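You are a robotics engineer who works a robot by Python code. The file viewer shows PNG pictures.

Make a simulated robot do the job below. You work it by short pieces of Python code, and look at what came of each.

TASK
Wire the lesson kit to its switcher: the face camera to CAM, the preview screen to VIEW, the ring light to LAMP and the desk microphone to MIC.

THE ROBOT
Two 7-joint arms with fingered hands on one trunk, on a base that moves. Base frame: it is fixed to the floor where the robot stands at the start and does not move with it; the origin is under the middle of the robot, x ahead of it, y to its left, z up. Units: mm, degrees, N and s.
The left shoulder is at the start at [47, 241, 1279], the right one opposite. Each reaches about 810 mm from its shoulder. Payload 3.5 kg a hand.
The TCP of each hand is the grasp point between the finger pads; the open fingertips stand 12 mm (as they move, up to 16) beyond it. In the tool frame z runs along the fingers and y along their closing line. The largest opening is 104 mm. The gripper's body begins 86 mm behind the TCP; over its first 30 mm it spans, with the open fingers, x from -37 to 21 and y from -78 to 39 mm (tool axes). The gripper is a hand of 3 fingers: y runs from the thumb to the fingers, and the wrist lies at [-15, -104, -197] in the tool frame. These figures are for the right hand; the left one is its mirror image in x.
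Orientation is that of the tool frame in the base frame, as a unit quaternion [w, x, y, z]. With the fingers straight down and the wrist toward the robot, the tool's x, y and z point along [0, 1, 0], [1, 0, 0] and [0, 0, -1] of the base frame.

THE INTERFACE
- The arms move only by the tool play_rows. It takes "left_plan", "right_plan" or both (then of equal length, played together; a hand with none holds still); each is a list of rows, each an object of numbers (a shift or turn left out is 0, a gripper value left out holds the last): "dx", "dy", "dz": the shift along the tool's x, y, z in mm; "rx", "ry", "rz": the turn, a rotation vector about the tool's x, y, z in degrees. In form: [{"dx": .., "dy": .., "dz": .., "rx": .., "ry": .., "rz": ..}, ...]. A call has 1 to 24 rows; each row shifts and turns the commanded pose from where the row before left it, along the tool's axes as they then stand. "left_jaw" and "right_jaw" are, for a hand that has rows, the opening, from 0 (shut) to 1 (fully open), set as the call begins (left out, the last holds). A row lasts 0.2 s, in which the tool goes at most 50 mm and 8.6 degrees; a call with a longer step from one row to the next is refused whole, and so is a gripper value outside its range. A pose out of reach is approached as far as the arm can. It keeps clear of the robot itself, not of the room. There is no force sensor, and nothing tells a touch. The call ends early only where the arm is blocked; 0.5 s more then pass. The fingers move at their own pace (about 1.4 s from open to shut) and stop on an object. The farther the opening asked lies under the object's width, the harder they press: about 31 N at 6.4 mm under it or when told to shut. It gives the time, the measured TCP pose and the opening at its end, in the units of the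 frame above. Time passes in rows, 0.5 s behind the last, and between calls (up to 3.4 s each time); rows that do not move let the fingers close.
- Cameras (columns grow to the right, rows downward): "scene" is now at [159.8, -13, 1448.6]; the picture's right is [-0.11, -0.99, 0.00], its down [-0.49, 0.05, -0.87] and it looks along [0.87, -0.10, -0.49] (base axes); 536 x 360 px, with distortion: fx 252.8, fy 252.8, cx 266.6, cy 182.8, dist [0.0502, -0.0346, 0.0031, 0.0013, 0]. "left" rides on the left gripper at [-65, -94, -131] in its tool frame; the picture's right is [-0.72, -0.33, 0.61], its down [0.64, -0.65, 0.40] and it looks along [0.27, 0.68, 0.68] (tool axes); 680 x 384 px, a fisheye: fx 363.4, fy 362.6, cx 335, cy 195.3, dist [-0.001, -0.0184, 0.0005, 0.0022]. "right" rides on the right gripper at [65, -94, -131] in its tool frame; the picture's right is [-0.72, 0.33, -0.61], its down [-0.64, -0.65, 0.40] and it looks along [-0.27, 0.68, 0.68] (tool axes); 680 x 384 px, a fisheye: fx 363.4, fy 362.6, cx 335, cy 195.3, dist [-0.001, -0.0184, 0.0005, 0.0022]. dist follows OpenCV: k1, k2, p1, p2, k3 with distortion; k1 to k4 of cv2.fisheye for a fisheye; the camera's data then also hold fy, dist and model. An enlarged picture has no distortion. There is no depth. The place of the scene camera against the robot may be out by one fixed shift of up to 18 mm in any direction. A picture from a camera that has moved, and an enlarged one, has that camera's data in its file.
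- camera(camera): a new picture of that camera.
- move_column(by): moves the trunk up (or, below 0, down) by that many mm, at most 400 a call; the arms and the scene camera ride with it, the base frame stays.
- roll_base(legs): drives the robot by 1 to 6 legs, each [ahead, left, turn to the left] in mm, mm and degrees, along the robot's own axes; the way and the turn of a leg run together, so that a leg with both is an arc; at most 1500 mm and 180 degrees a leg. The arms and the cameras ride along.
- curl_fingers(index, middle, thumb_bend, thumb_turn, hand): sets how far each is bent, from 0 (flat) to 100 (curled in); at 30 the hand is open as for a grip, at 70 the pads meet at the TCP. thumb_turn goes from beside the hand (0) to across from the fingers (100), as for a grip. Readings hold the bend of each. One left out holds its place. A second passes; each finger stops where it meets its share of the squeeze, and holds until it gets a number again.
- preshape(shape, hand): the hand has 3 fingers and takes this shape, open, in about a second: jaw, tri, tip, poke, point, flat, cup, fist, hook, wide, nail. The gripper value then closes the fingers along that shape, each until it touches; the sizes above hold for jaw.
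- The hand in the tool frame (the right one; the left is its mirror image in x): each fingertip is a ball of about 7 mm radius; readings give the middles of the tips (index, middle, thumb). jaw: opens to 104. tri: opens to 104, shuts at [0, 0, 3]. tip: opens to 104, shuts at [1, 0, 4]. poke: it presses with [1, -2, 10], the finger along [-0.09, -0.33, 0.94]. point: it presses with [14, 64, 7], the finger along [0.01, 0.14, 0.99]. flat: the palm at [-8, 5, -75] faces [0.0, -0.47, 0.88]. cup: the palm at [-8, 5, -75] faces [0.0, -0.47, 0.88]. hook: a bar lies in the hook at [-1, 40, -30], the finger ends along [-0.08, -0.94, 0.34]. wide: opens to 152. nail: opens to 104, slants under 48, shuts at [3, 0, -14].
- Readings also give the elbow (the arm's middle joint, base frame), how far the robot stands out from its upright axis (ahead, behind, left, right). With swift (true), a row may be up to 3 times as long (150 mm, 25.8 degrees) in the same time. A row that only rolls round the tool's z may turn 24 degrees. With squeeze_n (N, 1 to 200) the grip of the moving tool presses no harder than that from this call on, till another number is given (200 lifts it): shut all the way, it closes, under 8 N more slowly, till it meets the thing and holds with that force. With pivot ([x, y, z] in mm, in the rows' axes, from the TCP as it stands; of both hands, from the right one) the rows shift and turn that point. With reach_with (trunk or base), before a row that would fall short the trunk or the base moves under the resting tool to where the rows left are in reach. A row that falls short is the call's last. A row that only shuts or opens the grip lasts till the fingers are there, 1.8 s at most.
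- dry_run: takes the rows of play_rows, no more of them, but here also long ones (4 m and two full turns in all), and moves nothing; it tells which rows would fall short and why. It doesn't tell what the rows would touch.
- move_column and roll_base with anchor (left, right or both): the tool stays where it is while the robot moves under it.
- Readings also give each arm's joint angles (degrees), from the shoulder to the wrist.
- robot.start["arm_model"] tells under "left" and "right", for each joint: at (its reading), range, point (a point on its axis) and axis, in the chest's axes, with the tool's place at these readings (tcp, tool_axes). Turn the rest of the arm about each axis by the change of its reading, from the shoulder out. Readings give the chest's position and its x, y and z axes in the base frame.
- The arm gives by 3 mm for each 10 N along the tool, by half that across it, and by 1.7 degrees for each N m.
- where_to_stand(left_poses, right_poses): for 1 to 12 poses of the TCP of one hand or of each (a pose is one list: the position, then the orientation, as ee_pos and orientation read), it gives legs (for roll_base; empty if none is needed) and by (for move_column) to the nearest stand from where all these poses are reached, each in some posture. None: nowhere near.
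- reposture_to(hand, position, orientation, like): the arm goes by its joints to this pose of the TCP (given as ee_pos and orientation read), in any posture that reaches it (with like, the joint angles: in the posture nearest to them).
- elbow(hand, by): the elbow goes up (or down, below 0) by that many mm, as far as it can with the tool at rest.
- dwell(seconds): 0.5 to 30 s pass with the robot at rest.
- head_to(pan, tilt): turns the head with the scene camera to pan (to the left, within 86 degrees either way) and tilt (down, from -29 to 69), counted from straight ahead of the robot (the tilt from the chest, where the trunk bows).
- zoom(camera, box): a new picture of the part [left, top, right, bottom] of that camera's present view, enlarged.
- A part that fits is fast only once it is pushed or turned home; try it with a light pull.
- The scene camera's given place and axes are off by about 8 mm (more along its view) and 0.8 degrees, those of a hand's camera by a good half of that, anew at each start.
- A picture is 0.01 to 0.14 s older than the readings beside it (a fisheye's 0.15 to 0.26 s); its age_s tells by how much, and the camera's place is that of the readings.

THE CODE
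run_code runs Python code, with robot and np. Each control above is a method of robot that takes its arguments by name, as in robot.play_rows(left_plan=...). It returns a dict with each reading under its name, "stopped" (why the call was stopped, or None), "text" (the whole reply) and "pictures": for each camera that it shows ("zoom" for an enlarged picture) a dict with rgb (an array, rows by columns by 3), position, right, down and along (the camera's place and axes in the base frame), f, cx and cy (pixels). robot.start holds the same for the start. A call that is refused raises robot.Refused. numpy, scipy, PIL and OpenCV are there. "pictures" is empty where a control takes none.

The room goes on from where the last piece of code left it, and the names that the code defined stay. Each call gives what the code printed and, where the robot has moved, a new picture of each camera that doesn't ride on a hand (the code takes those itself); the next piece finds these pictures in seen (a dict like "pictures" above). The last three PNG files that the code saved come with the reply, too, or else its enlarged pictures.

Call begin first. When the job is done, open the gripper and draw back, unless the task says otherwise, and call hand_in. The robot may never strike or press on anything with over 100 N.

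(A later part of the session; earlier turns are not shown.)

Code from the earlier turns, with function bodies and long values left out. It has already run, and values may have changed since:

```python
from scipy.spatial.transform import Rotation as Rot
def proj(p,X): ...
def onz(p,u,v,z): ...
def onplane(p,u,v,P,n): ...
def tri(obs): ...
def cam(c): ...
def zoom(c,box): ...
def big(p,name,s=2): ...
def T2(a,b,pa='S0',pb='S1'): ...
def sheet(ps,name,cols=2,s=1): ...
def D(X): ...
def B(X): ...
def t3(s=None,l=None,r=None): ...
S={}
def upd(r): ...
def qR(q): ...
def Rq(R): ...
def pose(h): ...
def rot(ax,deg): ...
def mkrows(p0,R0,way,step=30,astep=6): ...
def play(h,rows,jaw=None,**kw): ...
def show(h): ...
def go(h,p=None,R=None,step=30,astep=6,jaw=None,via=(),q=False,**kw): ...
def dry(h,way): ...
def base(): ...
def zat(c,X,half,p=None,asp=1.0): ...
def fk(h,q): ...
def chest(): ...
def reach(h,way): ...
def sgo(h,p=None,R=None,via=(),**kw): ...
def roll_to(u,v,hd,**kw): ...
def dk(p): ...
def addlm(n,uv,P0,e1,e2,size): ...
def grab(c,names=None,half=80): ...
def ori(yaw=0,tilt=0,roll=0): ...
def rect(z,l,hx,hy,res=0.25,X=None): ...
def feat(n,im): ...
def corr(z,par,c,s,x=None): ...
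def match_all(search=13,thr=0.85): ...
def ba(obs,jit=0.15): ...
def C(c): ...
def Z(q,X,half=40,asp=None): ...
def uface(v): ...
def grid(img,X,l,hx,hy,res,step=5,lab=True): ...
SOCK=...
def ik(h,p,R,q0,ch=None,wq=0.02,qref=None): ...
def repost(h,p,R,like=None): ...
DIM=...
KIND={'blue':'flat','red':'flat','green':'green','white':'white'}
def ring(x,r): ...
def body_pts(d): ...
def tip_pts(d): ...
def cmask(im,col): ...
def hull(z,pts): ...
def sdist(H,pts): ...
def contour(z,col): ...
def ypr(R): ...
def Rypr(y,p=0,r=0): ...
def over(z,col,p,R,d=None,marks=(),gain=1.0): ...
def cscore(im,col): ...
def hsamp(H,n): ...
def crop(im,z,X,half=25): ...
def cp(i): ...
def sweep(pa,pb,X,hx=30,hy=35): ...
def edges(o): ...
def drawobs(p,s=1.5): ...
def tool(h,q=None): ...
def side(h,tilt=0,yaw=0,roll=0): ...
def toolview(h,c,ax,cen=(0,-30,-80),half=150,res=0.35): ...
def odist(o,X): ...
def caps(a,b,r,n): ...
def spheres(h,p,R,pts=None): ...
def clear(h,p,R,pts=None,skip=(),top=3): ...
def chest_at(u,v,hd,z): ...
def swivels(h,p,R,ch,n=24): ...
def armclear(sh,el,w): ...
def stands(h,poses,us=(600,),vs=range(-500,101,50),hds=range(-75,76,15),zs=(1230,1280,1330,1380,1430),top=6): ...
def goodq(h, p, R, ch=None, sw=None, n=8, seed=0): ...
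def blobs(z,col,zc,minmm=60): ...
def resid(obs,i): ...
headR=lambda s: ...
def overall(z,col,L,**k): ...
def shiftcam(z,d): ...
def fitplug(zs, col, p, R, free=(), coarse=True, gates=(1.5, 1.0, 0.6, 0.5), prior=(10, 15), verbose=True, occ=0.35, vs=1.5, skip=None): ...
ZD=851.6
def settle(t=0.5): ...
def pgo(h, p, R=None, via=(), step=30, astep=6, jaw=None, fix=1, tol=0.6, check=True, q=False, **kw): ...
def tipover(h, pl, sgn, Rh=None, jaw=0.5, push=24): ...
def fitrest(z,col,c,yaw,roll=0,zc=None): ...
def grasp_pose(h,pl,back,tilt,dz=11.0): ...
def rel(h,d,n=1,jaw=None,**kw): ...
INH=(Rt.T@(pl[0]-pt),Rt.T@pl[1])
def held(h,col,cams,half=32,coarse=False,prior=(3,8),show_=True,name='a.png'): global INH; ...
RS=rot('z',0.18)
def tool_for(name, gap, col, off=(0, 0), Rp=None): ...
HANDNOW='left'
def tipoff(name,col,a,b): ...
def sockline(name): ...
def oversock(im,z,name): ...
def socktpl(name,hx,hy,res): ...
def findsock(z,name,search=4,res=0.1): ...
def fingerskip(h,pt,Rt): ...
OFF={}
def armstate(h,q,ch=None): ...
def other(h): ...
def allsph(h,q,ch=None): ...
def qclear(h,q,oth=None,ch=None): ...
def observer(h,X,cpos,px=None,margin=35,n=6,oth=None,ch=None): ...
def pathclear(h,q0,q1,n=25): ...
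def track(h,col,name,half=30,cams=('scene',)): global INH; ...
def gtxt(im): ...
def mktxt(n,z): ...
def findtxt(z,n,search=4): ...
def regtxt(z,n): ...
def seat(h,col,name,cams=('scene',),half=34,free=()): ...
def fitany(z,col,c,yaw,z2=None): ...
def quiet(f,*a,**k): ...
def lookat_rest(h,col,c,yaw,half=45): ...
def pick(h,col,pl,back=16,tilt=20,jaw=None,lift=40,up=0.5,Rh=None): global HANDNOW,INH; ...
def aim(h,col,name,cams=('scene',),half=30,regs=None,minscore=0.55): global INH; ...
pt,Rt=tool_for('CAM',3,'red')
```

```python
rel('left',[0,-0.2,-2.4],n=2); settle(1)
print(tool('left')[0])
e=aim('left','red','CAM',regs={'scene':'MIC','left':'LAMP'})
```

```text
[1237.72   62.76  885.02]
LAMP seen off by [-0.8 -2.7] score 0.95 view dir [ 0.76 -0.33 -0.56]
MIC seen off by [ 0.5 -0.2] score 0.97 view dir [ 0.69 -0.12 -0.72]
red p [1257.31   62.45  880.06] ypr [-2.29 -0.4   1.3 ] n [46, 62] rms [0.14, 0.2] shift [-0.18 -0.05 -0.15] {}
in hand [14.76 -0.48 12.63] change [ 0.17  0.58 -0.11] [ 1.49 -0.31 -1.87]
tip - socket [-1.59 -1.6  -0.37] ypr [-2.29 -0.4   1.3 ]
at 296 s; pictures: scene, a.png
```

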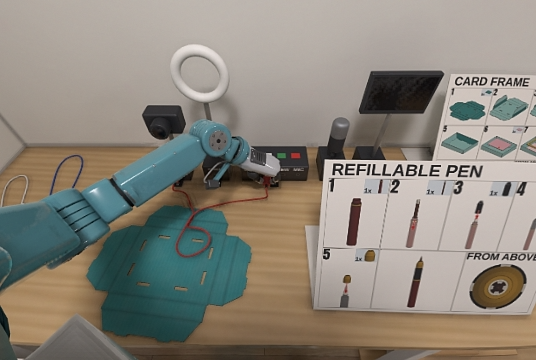

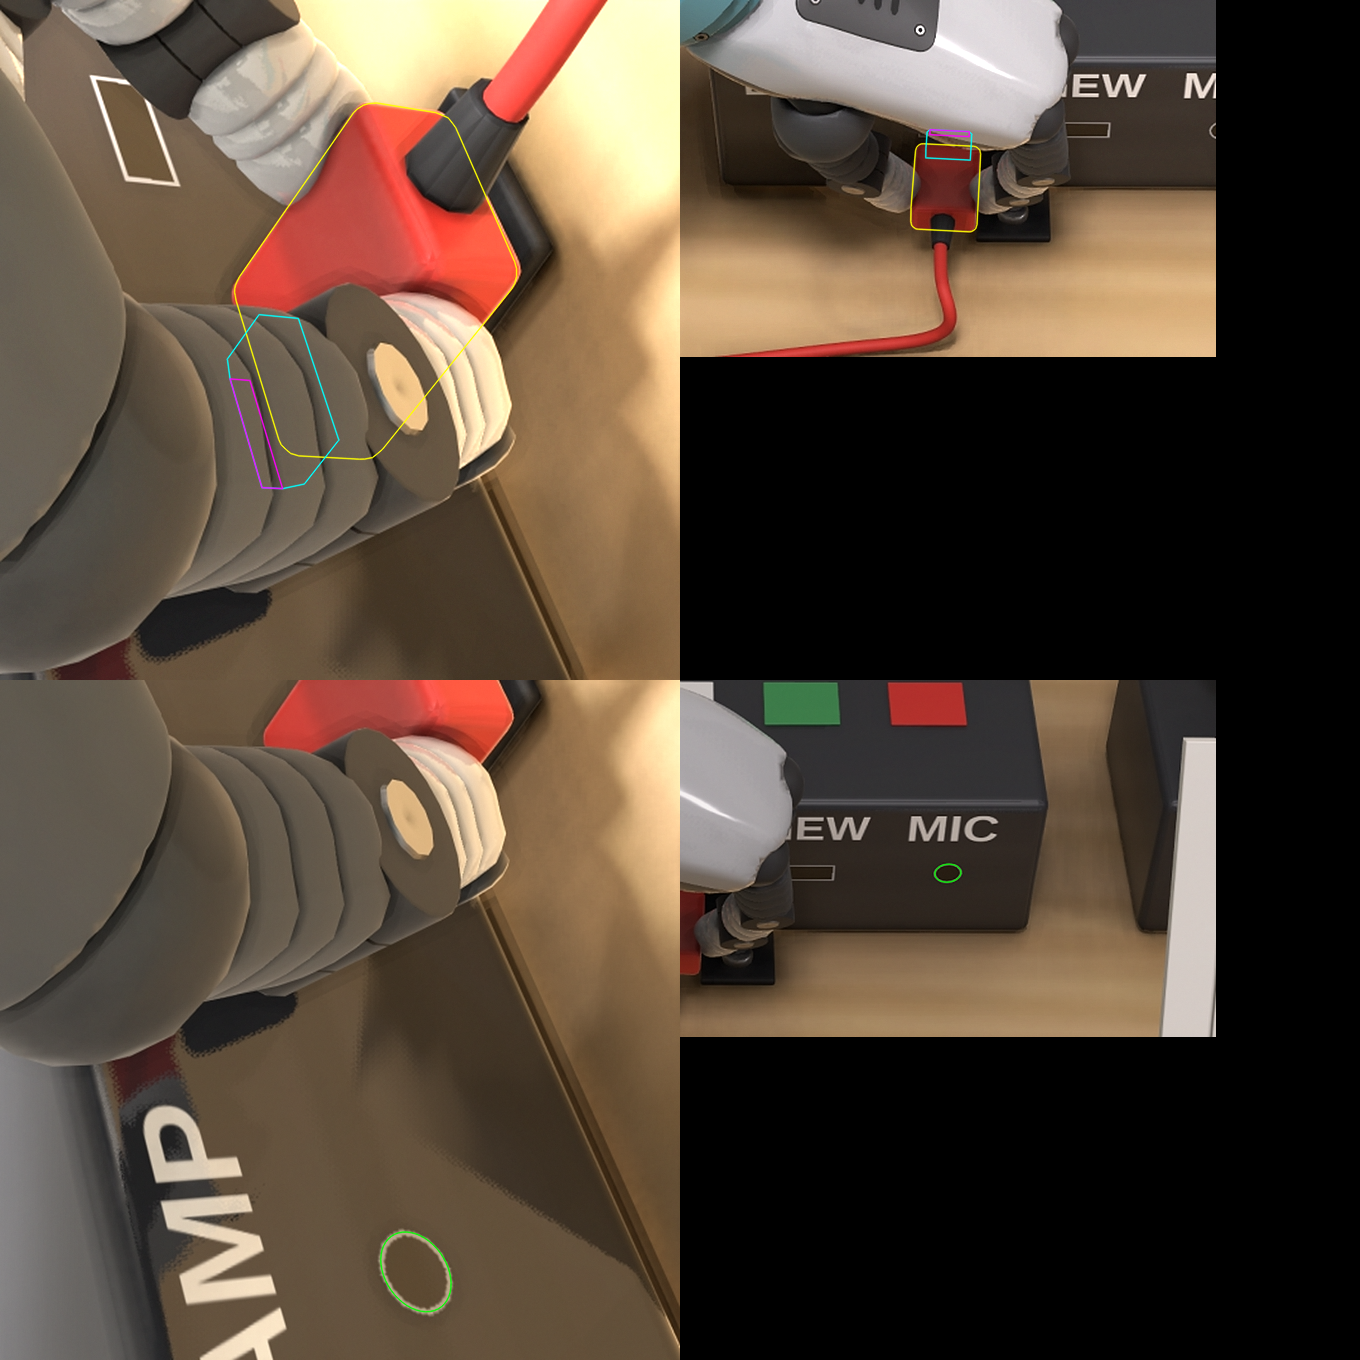

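```python
def track(h,col,name,regs,half=30,cams=('scene',)):
    global INH
    l=C(h); pt,Rt=tool(h,l); zs=[]
    for c in (h,)+tuple(cams):
        q=l if c==h else C(c); rn=regs.get(c)
        if rn:
            zk=Z(q,np.array(SOCK[rn])+[0,0,6],half); off,mx,d=quiet(findsock,zk,rn)
            if mx>0.55: OFF[c]=off-d*(off@d)
            else: print('(no reg',c,')',end=' ')
        if c==h: p0=pt+Rt@INH[0]-OFF[h]; R0=Rt@INH[1]; X=p0-R0[:,0]*10
        zs.append(shiftcam(Z(q,X,half),-OFF.get(c,0)))
    a,b,_=fitplug(zs,col,p0,R0,prior=(2,5),coarse=False,vs=0.3,skip=fingerskip(h,pt-OFF[h],Rt),verbose=False); vs=fitplug.views
    INH=(Rt.T@(a+OFF[h]-pt),Rt.T@b); ft=np.array(S[h+'_fingertips']); track.front=a-SOCK[name]; track.tip=a+b[:,0]*DIM[KIND[col]]['tl']-SOCK[name]
    print('front',track.front.round(1),'tip',track.tip.round(1),'ypr',ypr(b).round(1),'inhand',INH[0].round(1),'fingers',ft[0],ft[2],'w',S[h+'_width'])
    return [oversock(over(z,col,a,b,gain=1.3),z,name) for z in vs]
RG={'scene':'MIC','left':'LAMP'}
rel('left',[0,1.1,0.2]); settle(); ims=track('left','red','CAM',RG)
for i in range(3):
    rel('left',[3,0,0],n=3); settle(); t_=track('left','red','CAM',RG)
sheet(ims+t_,'a.png',2)
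```

```text
front [-10.4   0.1  -0. ] tip [-1.4 -0.4  0.1] ypr [-2.8 -0.7  1.2] inhand [15.4 -0.2 12.5] fingers [-0.2 13.6  4.2] [ -0.3 -15.2   1.9] w 15.2
front [-8.1  0.2 -0. ] tip [ 0.8 -0.1  0.2] ypr [-2.  -1.4  1.2] inhand [15.1 -0.1 12.3] fingers [-0.2 13.6  4.2] [ -1.8 -15.    2. ] w 15.7
front [-7.1 -0.   0.5] tip [1.9 0.4 0.6] ypr [ 3.  -0.6  0.4] inhand [14.3 -0.7 12.3] fingers [-0.4 14.3  4.1] [ -1.4 -13.5   2.3] w 12.5
front [-6.   0.   0.3] tip [2.9 0.5 0.3] ypr [3.3 0.3 0.1] inhand [13.6 -1.2 12.1] fingers [-0.4 14.3  4.1] [ -1.6 -13.8   1.8] w 13.0
at 301 s; pictures: scene, a.png
```

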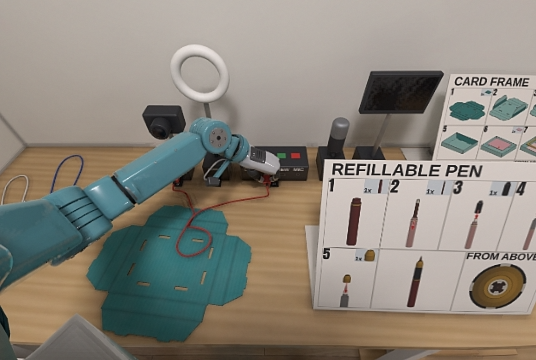

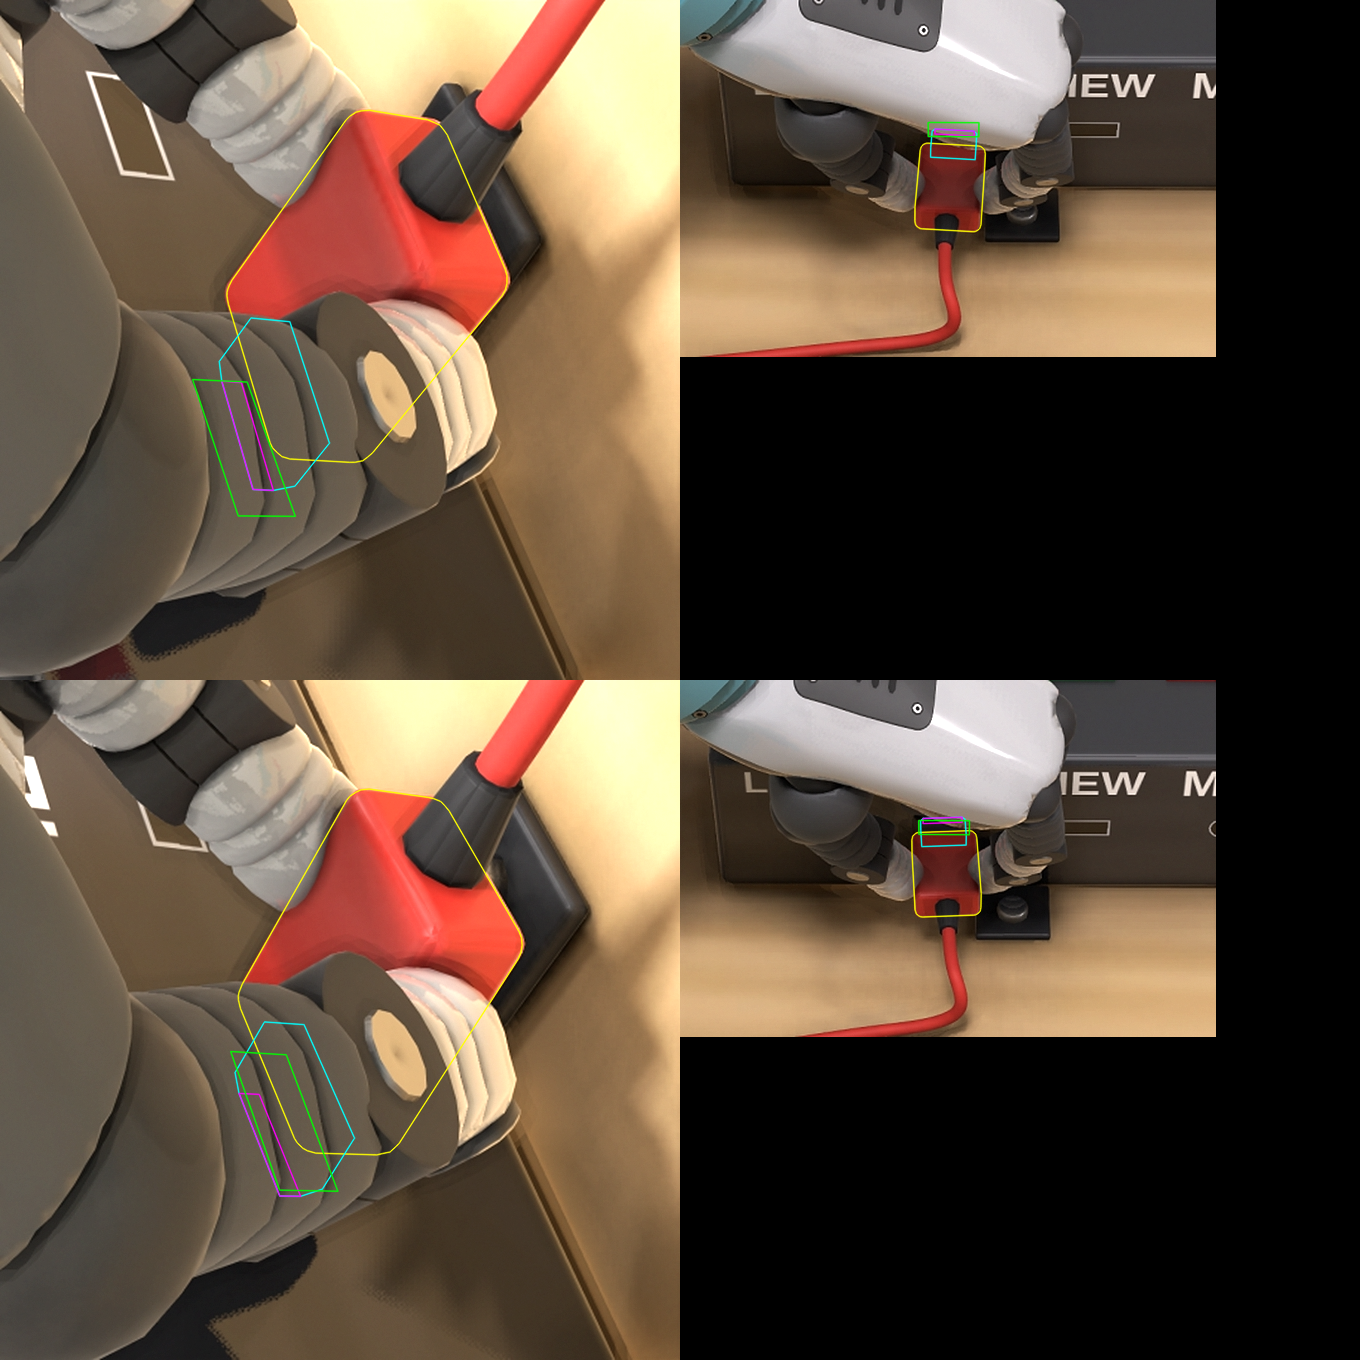

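```python
tot=9
for i in range(4):
    rel('left',[2.2,0.3 if i<2 else 0,0],n=2); tot+=2.2; settle(); t_=track('left','red','CAM',RG)
    if track.front[0]>-0.8: break
print(tot); sheet(t_,'a.png',2)
```

```text
front [-4.8 -0.   0.2] tip [4.1 0.4 0.1] ypr [2.7 0.8 0.6] inhand [13.5 -1.3 12.1] fingers [-0.4 14.3  4.1] [ -1.6 -13.8   1.8] w 12.7
front [-4.5  0.1  0.6] tip [4.5 0.4 0.5] ypr [2.1 0.6 0.8] inhand [13.6 -1.  12. ] fingers [-1.6 14.3  4. ] [ -1.6 -13.8   1.8] w 12.7
front [-1.2  0.3  0.8] tip [7.8 0.3 0.8] ypr [ 0.  -0.1  2.5] inhand [14.1 -0.7 11.9] fingers [-1.6 14.3  4. ] [ -0.5 -13.8   1.4] w 12.8
front [-0.1  0.3  0.5] tip [ 8.9 -0.1  0.7] ypr [-2.4 -1.2  3. ] inhand [14.3  0.2 11.8] fingers [-2.5 13.3  4.5] [ -0.4 -13.9   2. ] w 13.0
17.799999999999997
at 306 s; pictures: scene, a.png
```

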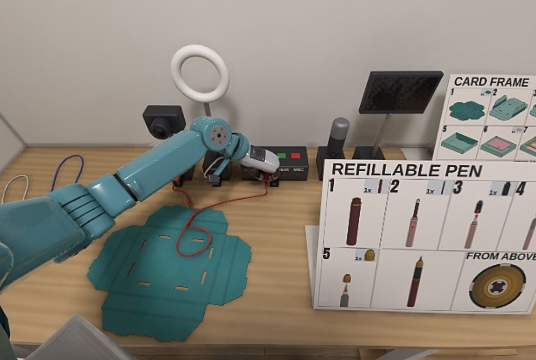

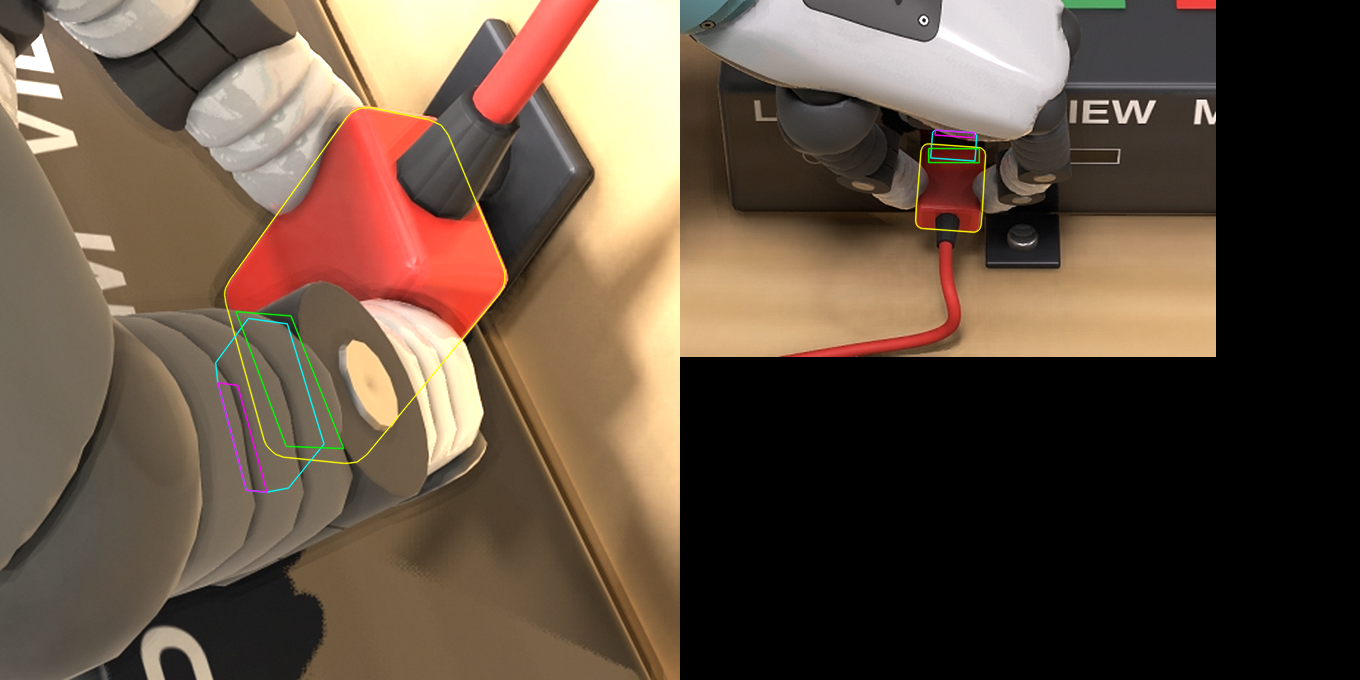

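```python
rel('left',[1.5,0,0],n=2); settle(); track('left','red','CAM',RG)
rel('left',[-7,0,0],n=4); settle(); track('left','red','CAM',RG)
rel('left',[-3,0,0],n=2); settle(); track('left','red','CAM',RG)
def letgo(h,jaw=0.27):
    rel(h,[1.5,0,0],n=2); play(h,[dict(dx=0)],jaw=jaw); settle()
    rel(h,[-10,0,28],n=5); rel(h,[-35,0,25],n=4)
letgo('left')
sgo('left',[1190,170,940],side('left',10,25),step=20); settle(1)
sheet(seat('left','red','CAM'),'a.png',2)
```

```text
front [0.4 0.1 0.3] tip [9.4 0.  0.5] ypr [-0.5 -1.6  2.5] inhand [13.5 -0.7 11.3] fingers [-2.5 13.3  4.5] [ -1.  -13.6   2.4] w 13.1
front [0.2 0.1 0.6] tip [9.2 0.  0.8] ypr [-0.6 -1.2  2.5] inhand [14.8 -0.5 12.1] fingers [-1.1 12.9  5. ] [ -0.2 -14.7   1.6] w 13.0
front [-0.6  0.2  0.8] tip [ 8.4 -0.1  0.9] ypr [-2.1 -1.   3. ] inhand [15.7  0.1 12.8] fingers [-1.1 12.9  5. ] [ -0.2 -14.7   1.6] w 12.9
left tcp [1189.99  169.67  940.1 ] y [ 0.42 -0.91  0.  ] z [ 0.16  0.07 -0.99] w 27.2 elbow [ 935.01  456.26 1089.7 ] wrist [1128.48  256.59 1136.34] q [5.2, 50.4, -3.0, 113.4, 53.5, -65.1, -18.1]
CAM label off [ 0.25 -1.4 ] 0.89
CAM label off [0.55 0.1 ] 0.98
red p [1267.53   64.07  880.78] ypr [-1.61 -2.08  2.01] n [109, 111] rms [0.08, 0.15] shift [-0.02  0.01 -0.02] {}
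front - socket [-0.36  0.37  0.28]
at 318 s; pictures: scene, a.png
```

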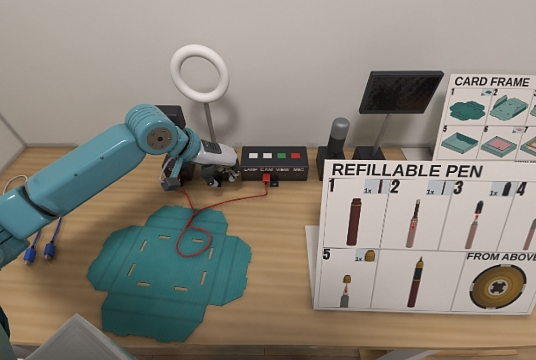

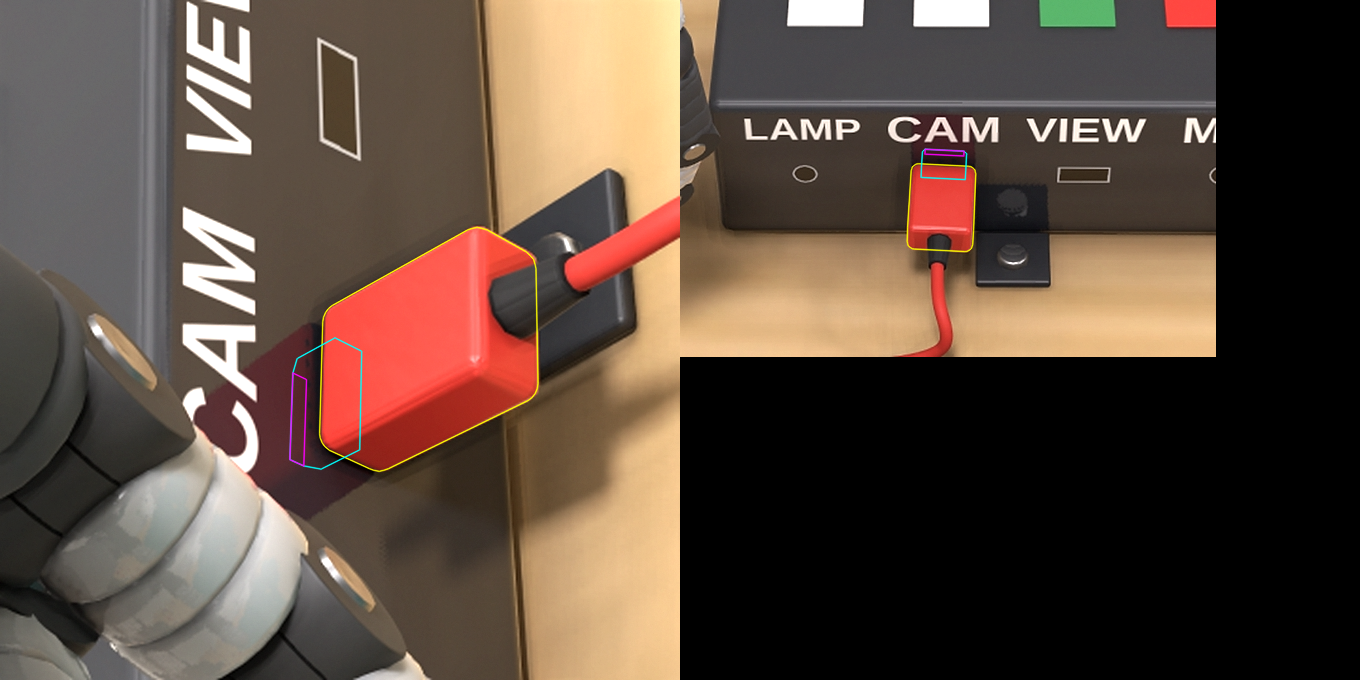

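```python
def regrip(h,col,name,back=16,tilt=20,jaw=0.28):
    global INH
    Rh=side(h,tilt,0.18); g=np.array(SOCK[name])-[back,0,-2.5]-Rh[:,2]*3.7
    pgo(h,g+[-14,0,32],Rh,via=[(g+[-45,0,60],Rh)],jaw=jaw,fix=0,step=20,q=True); pgo(h,g,Rh,step=6,fix=0)
    INH=(Rh.T@(np.array(SOCK[name])-g),Rh.T@RS)
regrip('left','red','CAM'); t0=track('left','red','CAM',RG)
play('left',[dict(dx=0)],jaw=0); settle(); track('left','red','CAM',RG)
for d in(3,3,3,-9,-2,-2): rel('left',[d,0,0],n=3); settle(); print(d,end=' '); t_=track('left','red','CAM',RG)
sheet(t0+t_,'a.png',2)
```

```text
left at [1249.48   63.52  884.23] err [1.15 0.18 2.25] [-0.11 -0.12 -0.2 ] w 27.8 elbow [ 991.  355. 1072.] q [ 29.  38. -24.  86.  58. -57. -54.]
front [ 0.2 -0.  -0.1] tip [ 9.2 -0.3  0.2] ypr [-1.8 -1.6  2. ] inhand [14.5  0.2 10.8] fingers [ 0.1 21.2  3.9] [  0.8 -22.9   3.2] w 27.8
front [ 0.1 -0.   0.2] tip [ 9.1 -0.1  0.5] ypr [-0.7 -1.6  2.5] inhand [14.3  0.1 10.4] fingers [ 0.2 12.9  4.1] [  0.  -15.    3.3] w 11.0
3 front [ 0.1 -0.1  0.2] tip [ 9.1 -0.1  0.5] ypr [ 0.  -1.8  2.9] inhand [13.9  0.  10.3] fingers [ 0.2 12.9  4.1] [ -0.8 -15.2   3.4] w 11.1
3 front [ 0.3 -0.3 -0.1] tip [ 9.3 -0.   0.2] ypr [ 2.  -2.   1.6] inhand [12.9 -0.6  9.9] fingers [-1.1 12.7  3.7] [ -2.5 -14.9   3.2] w 11.3
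3 front [ 0.1 -0.4  0.2] tip [9.1 0.  0.4] ypr [ 2.4 -1.3  1.5] inhand [12.6 -0.5 10.4] fingers [-1.1 12.7  3.7] [ -2.5 -14.9   3.2] w 11.7
-9 front [0.7 0.  0.2] tip [ 9.7 -0.1  0.3] ypr [-0.8 -1.2  3.3] inhand [14.5  0.3 10.2] fingers [-0.1 12.6  3.9] [ -0.3 -14.1   3.2] w 11.1
-2 front [0.2 0.  0.4] tip [ 9.2 -0.1  0.7] ypr [-1.1 -1.5  3.5] inhand [15.2  0.6 10.6] fingers [-0.1 12.6  3.9] [  0.9 -13.8   3. ] w 11.0
-2 front [-0.6  0.2  0.8] tip [ 8.3 -0.2  1. ] ypr [-2.7 -1.4  4.3] inhand [15.9  1.4 11. ] fingers [-0.1 12.6  3.9] [  2.  -14.5   3.3] w 11.0
at 332 s; pictures: scene, a.png
```

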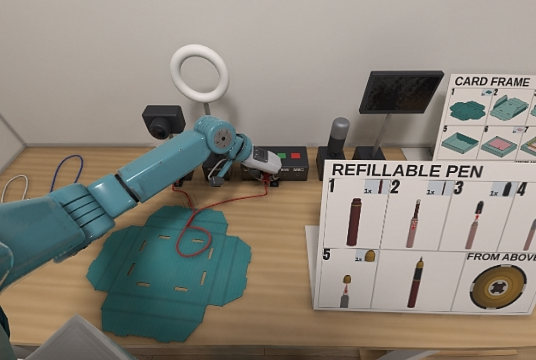

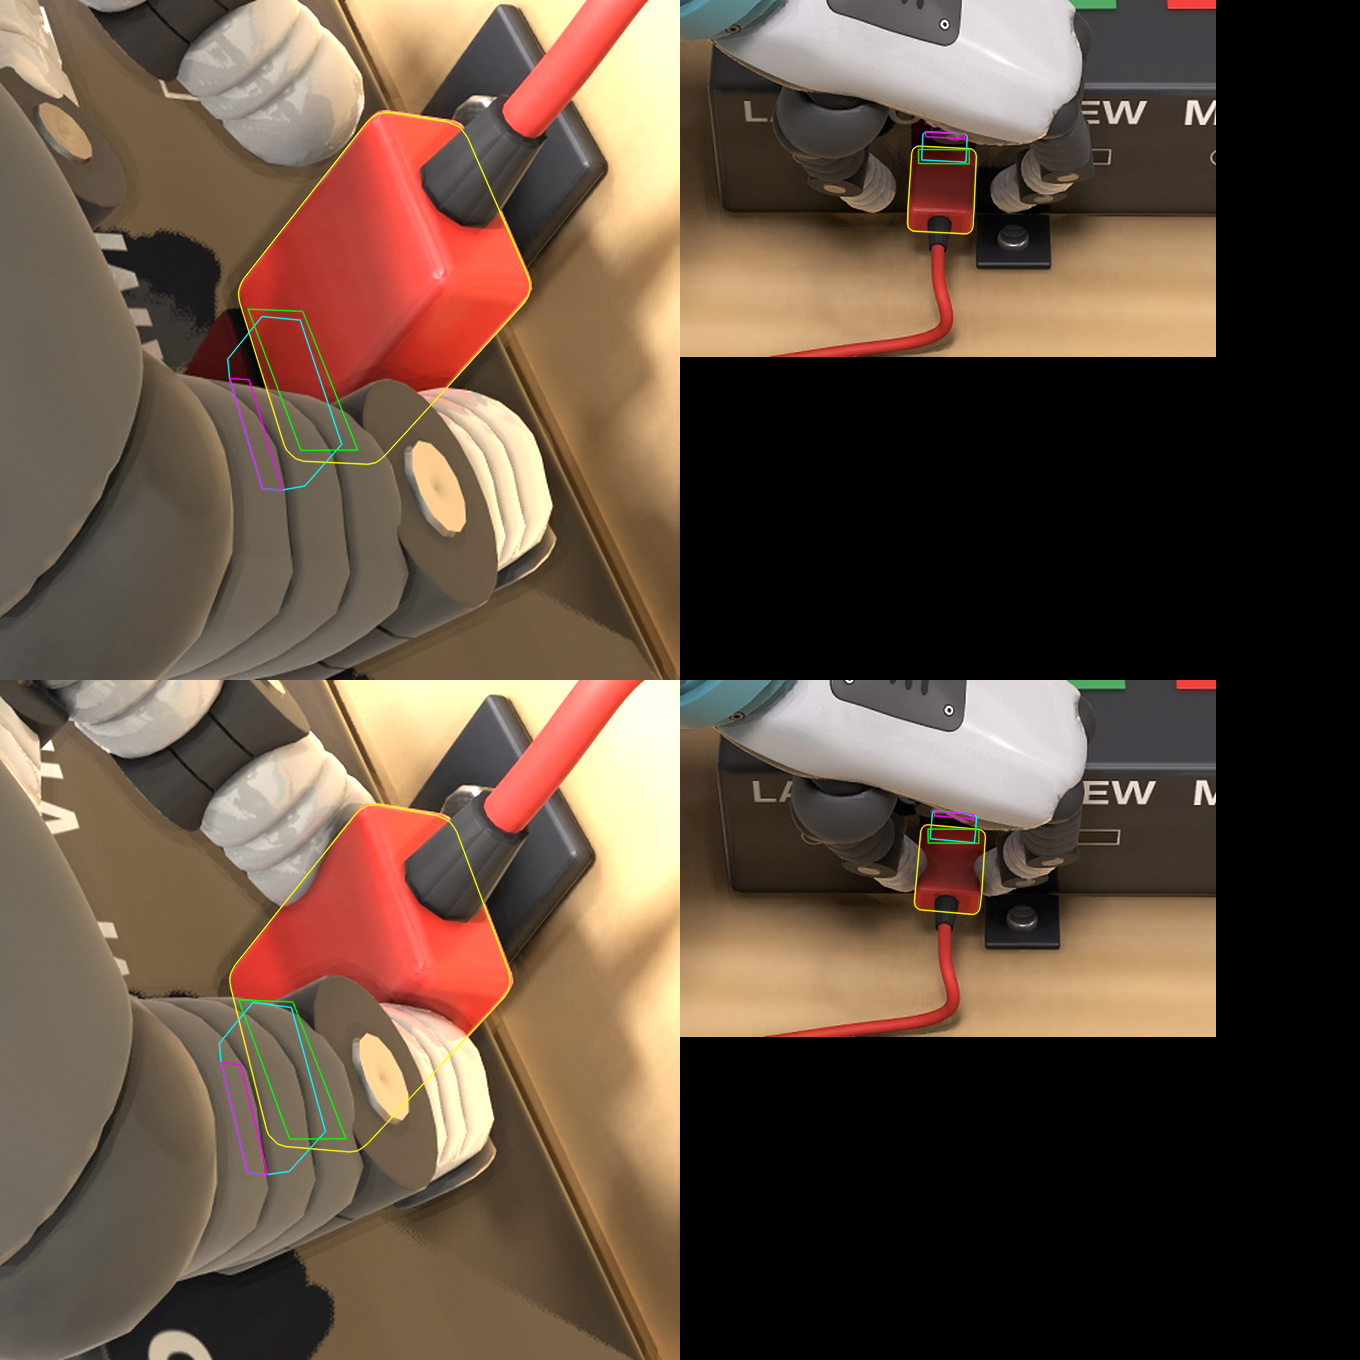

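```python
rel('left',[9,0,0],n=5); settle(); track('left','red','CAM',RG)
rel('left',[-5.5,0,0],n=3); letgo('left')
sgo('left',[1190,170,940],side('left',10,25),step=20); settle(1)
sheet(seat('left','red','CAM'),'a.png',2)
```

```text
front [-0.7 -0.1  0.7] tip [ 8.3 -0.2  1.1] ypr [-0.4 -2.4  2.4] inhand [13.8  0.3 10.4] fingers [-1.8 13.1  4.2] [ -1.  -14.9   3.4] w 10.9
left tcp [1188.65  170.05  941.3 ] y [ 0.43 -0.9   0.01] z [ 0.16  0.07 -0.98] w 29.5 elbow [ 937.01  457.29 1093.  ] wrist [1126.29  257.04 1137.24] q [5.3, 51.0, -3.4, 113.7, 53.6, -64.7, -17.3]
CAM label off [-0.05  0.7 ] 0.92
CAM label off [ 0.55 -0.05] 0.98
red p [1267.41   63.95  880.91] ypr [-2.13 -1.58  2.85] n [109, 111] rms [0.08, 0.15] shift [-0.02 -0.   -0.02] {}
front - socket [-0.48  0.25  0.41]
at 343 s; pictures: scene, a.png
```

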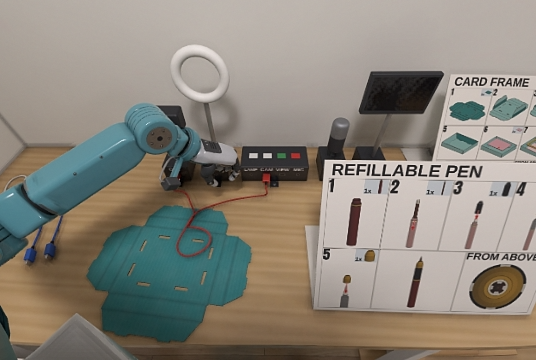

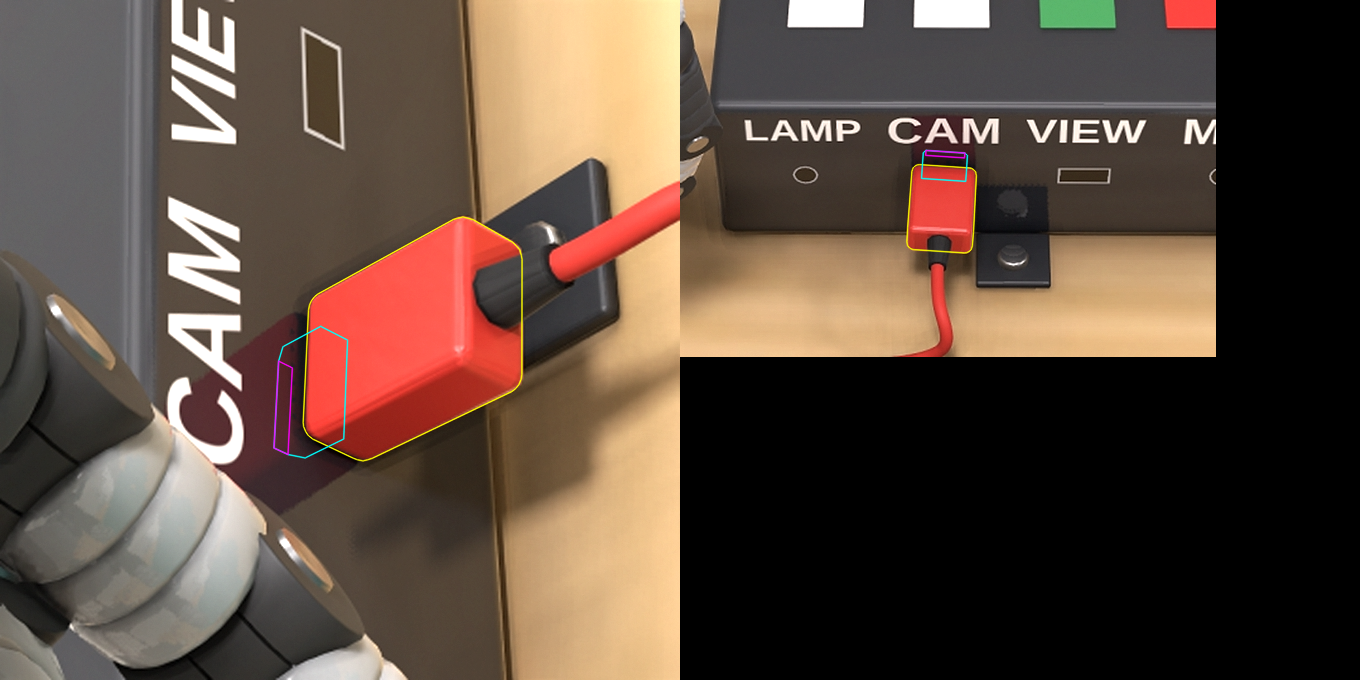

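```python
sgo('left',[1120,480,1060],side('left',0,90),via=[([1150,250,1040],side('left',0,40))],step=25)
for nm,X,yaw in[('blue',[1045,580,862],199),('white',[1090,680,862],190)]:
    for t in(20,15):
        q,pts=goodq('left',X,side('left',t,yaw)); print(nm,t,q,None if q is None else (pts[3],clear('left',X,side('left',t,yaw),pts,skip=('thumb','fing'))))
print(dry('left',[([1080,560,980],side('left',10,150)),([1045,580,862],side('left',20,199))]))
upd(robot.head_to(pan=65,tilt=48)); settle()
l=C('left'); s=C('scene'); big(l,'a.png',1.5); big(Z(s,[1150,620,860],170),'b.png',1.8)
```

```text
left tcp [1119.97  478.97 1060.8 ] y [ 1. -0. -0.] z [-0.  0. -1.] w 29.5 elbow [ 793.25  504.94 1090.  ] wrist [1016.08  493.68 1257.88] q [-29.4, 36.7, 72.9, 125.3, 56.5, -93.1, 6.6]
blue 20 [  19.85   15.59   68.6    84.31  -51.73 -101.95   50.82] (array([ 918.41,  319.14, 1011.64]), [(68, 'desk', 'palm'), (104, 'desk', 'cam'), (106, 'desk', 'upper')])
blue 15 [ 20.75  12.24  71.6   89.47 -51.94 -97.85  50.49] (array([ 914.11,  302.84, 1007.2 ]), [(70, 'desk', 'palm'), (101, 'desk', 'upper'), (110, 'desk', 'flange')])
white 20 [ 18.6   35.28  65.94  56.48 -41.   -89.18  51.5 ] (array([ 947.62,  404.84, 1060.72]), [(68, 'desk', 'palm'), (104, 'desk', 'cam'), (108, 'desk', 'flange')])
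white 15 [ 19.18  31.24  71.12  63.5  -42.66 -86.13  49.29] (array([ 942.38,  389.44, 1048.53]), [(70, 'desk', 'palm'), (109, 'wallL', 'palm'), (110, 'desk', 'flange')])
every row is in reach
left fingertips at the last pose, as now bent (base frame): [[1152.0, 325.0, 858.0], [1163.0, 300.0, 909.0], [1156.0, 281.0, 859.0]]
at 348 s; pictures: scene, a.png, b.png
```

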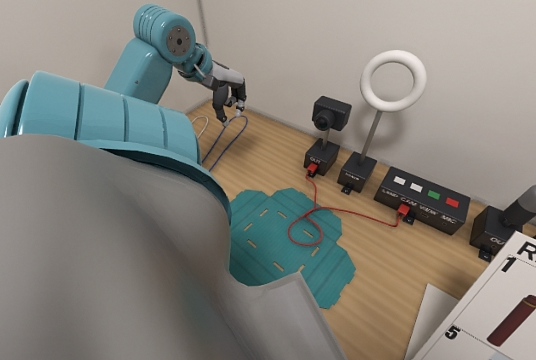

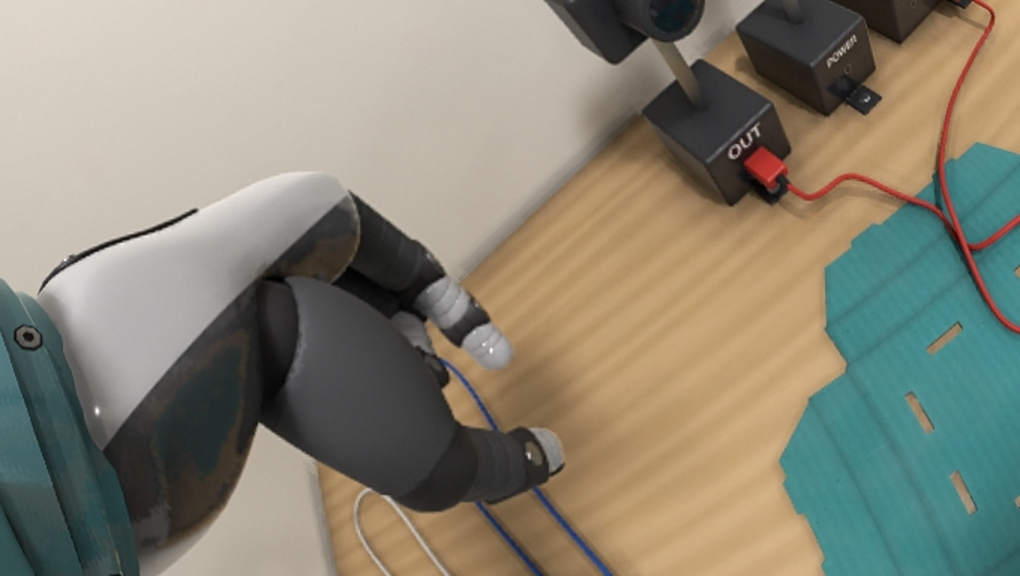

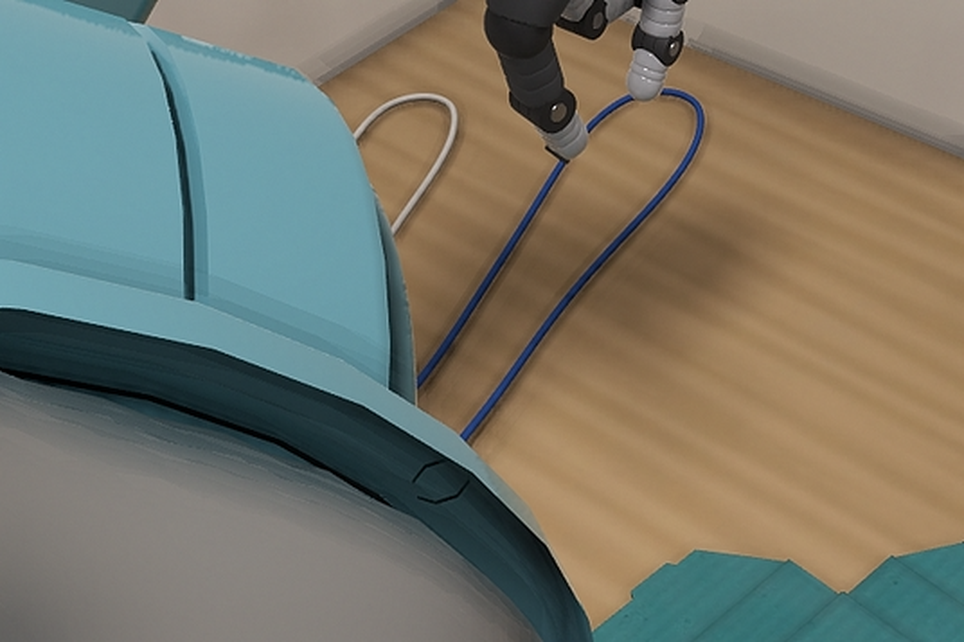

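```python
def pgo(h,p,R=None,via=(),step=30,astep=6,jaw=None,fix=0,tol=0.6,check=True,q=False,**kw):
    # start pose = mean of the two noisy readings; no mending of small errors, which are mostly noise
    p=np.array(p,float)
    if check and not reach(h,list(via)+[(p,R)]): raise RuntimeError('not in reach')
    def now():
        a,A=tool(h); b,Bm=pose(h); return (a+b)/2,Rot.from_matrix(np.array([A,Bm])).mean().as_matrix()
    p0,R0=now()
    if R is None: R=R0
    r=play(h,mkrows(p0,R0,list(via)+[(p,R)],step,astep),jaw,**kw)
    settle(); p0,R0=now(); e=p-p0; ea=np.degrees(Rot.from_matrix(R@R0.T).as_rotvec())
    if not q or np.linalg.norm(e)>3: print(h,'at',p0,'err',e,ea,'w',S[h+'_width'],'elbow',D(S[h+'_elbow']).round(),'q',np.round(S[h+'_joint angles']))
    return p0,R0
pgo('left',[1030,590,925],side('left',10,199),via=[([1070,560,1000],side('left',5,150))],step=20,jaw=0.5)
l=C('left'); zl=Z(l,[1042,573,862],55)
BL=[fitrest(zl,'blue',c,199,90) for c,a in blobs(zl,'blue',861)]
BL.sort(key=lambda a:a[0][1])
sheet([overall(zl,'blue',BL),l],'a.png',2)
```

```text
left at [1028.69  590.67  923.93] err [ 1.31 -0.67  1.07] [ 0.32 -0.07 -0.02] w 50.9 elbow [ 806.  539. 1144.] q [ -43.   48.   47.  104.   34. -115.  113.]
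blue rest [1022.39  589.24  861.75] -161.7
blue rest [1035.07  552.07  861.75] -162.1
at 353 s; pictures: scene, a.png
```

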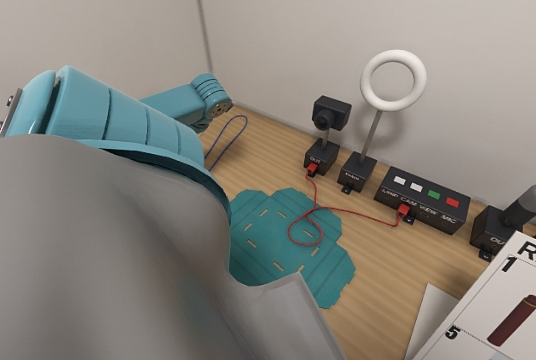

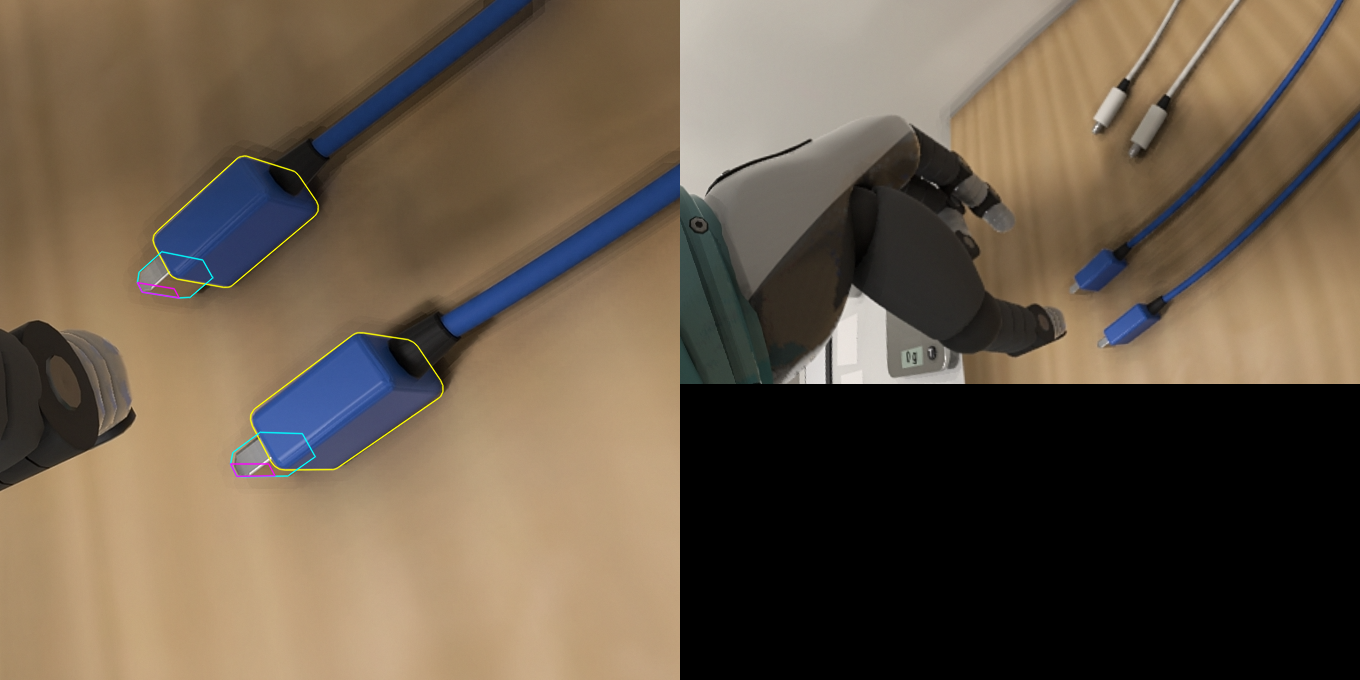

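```python
upd(robot.elbow(hand='left',by=-90)); show('left')
tipover('left',BL[0],-1,Rh=side('left',0,198),push=26)
p,R=BL[0]; c=p-R[:,0]*14
pl,zl=lookat_rest('left','blue',c+[5,-15,0],198)
sheet([over(zl,'blue',*pl[:2]),C('left')],'a.png',2)
```

```text
left tcp [1029.31  590.01  924.9 ] y [-0.32  0.95 -0.01] z [-0.17 -0.06 -0.98] w 50.9 elbow [ 806.2   539.34 1144.4 ] wrist [1081.85  499.12 1121.95] q [-43.1, 48.4, 46.8, 104.2, 33.7, -115.2, 112.9]
left at [1052.81  539.42  902.09] err [ 0.99  0.31 -1.99] [ 0.06  0.01 -0.27] w 50.9 elbow [ 817.  538. 1146.] q [ -43.   51.   35.  112.   33. -110.  132.]
left at [1055.47  540.    874.3 ] err [-1.67 -0.26  0.8 ] [ 0.08 -0.04  0.29] w 50.9 elbow [ 819.  532. 1141.] q [ -41.   51.   30.  108.   32. -105.  133.]
left at [1061.82  515.14  875.67] err [ 0.01 -0.14 -0.57] [-0.07 -0.01 -0.13] w 50.9 elbow [ 834.  529. 1133.] q [ -36.   52.   25.  109.   32. -109.  137.]
left at [1061.55  517.67  919.37] err [-0.96  1.14  0.73] [-0.05  0.   -0.17] w 50.9 elbow [ 836.  546. 1162.] q [ -44.   57.   35.  115.   39. -112.  138.]
blue p [1039.47  536.61  856.83] ypr [-160.17   -1.09    2.43] n [110] rms [0.06] shift [] {}
at 361 s; pictures: scene, a.png
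```

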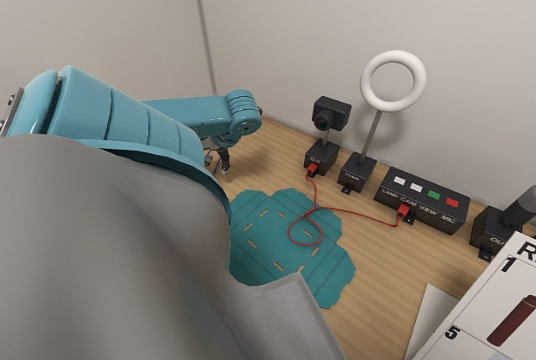

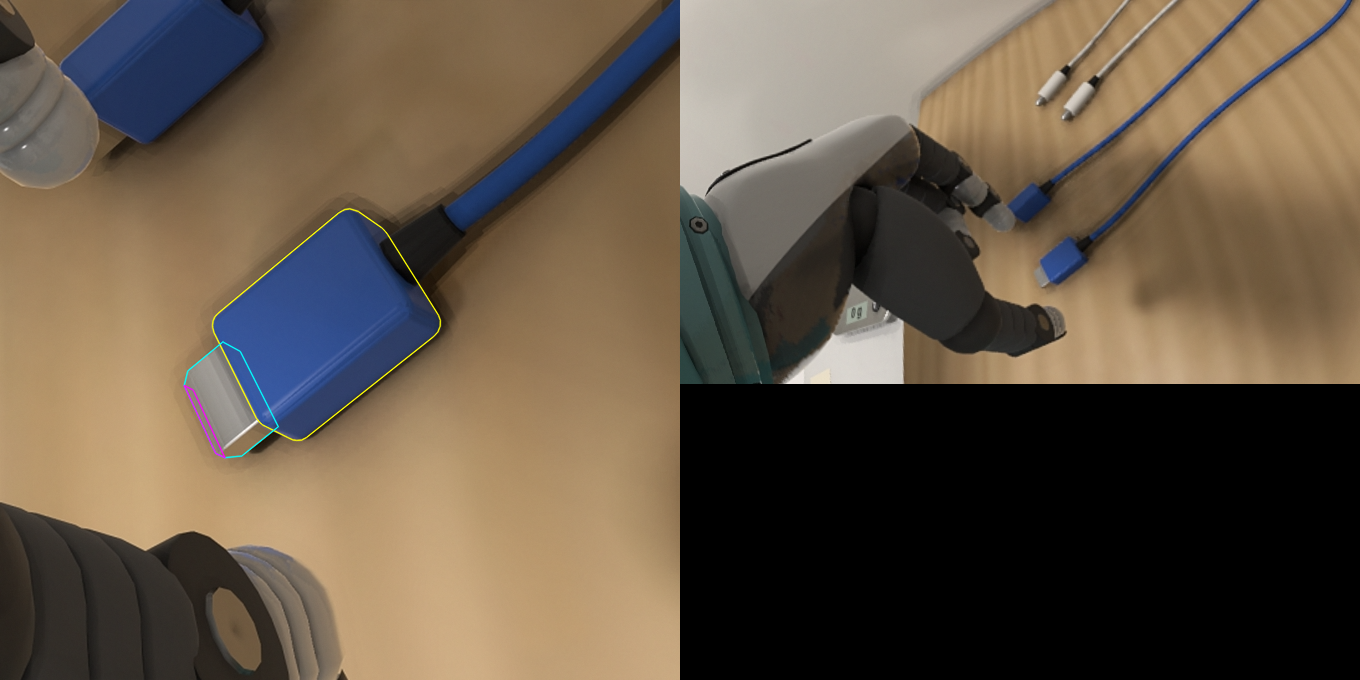

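```python
def now(h):
    a,A=tool(h); b,Bm=pose(h); return (a+b)/2,Rot.from_matrix(np.array([A,Bm])).mean().as_matrix()
def pick(h,col,pl,back=16,tilt=20,jaw=None,lift=40,zg=10.5,zd=None):
    global INH,HANDNOW
    zd=ZD if zd is None else zd
    HANDNOW=h; d=DIM[KIND[col]]; wd=d.get('W',d.get('D')); jaw=jaw or (wd+12)/100; hz=d.get('T',d.get('D'))/2
    g,Rh=grasp_pose(h,pl,back,tilt,zg+zd-ZD)
    pgo(h,g+[0,0,24],Rh,jaw=jaw,q=True,step=15)
    l=C(h); a1=Z(l,g,40); c=pl[0]-pl[1][:,0]*d['L']/2; pl2=fitrest(a1,col,c,ypr(pl[1])[0],0,zd+hz)
    if np.linalg.norm(pl2[0]-pl[0])<3.5: pl=((pl2[0]+pl[0])/2,pl[1])
    g,Rh=grasp_pose(h,pl,back,tilt,zg+zd-ZD)
    p0,_=pgo(h,g,Rh,step=6,q=True); print('at',p0-g)
    if p0[2]-g[2]>0.7: rel(h,[0,0,-0.8])
    a0=Z(C(h),g,35)
    play(h,[dict(dx=0)],jaw=0.0); settle()
    rel(h,[0,0,lift],n=5); settle(); print('w',S[h+'_width'],S[h+'_fingertips'])
    l=C(h); pt,Rt=tool(h,l); a2=Z(l,pt,35); R0=Rypr(ypr(pl[1])[0]); p1=pl[0]+pt-p0
    r_=fitplug([a2],col,p1,R0,prior=(1.5,8),skip=fingerskip(h,pt,Rt))
    INH=(Rt.T@(r_[0]-pt),Rt.T@r_[1]); print('in hand',INH[0])
    sheet([over(a1,col,*pl2),a0,over(a2,col,*r_[:2])],'a.png',2)
pl=fitrest(zl,'blue',pl[0]-pl[1][:,0]*14,200)
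pick('left','blue',pl,tilt=15)
```

```text
blue rest [1039.65  536.43  857.2 ] -161.0
blue rest [1039.7   536.69  857.2 ] -161.7
at [-0.99  0.16 -0.04]
w 13.9 [[-1.5, 11.9, 3.9], [7.7, -2.0, -59.9], [-0.2, -16.9, 1.9]]
blue p [1040.25  535.73  894.19] ypr [-160.83   -0.78    2.95] n [52] rms [0.11] shift [] {}
in hand [14.37 -1.4  10.32]
at 368 s; pictures: scene, a.png
```

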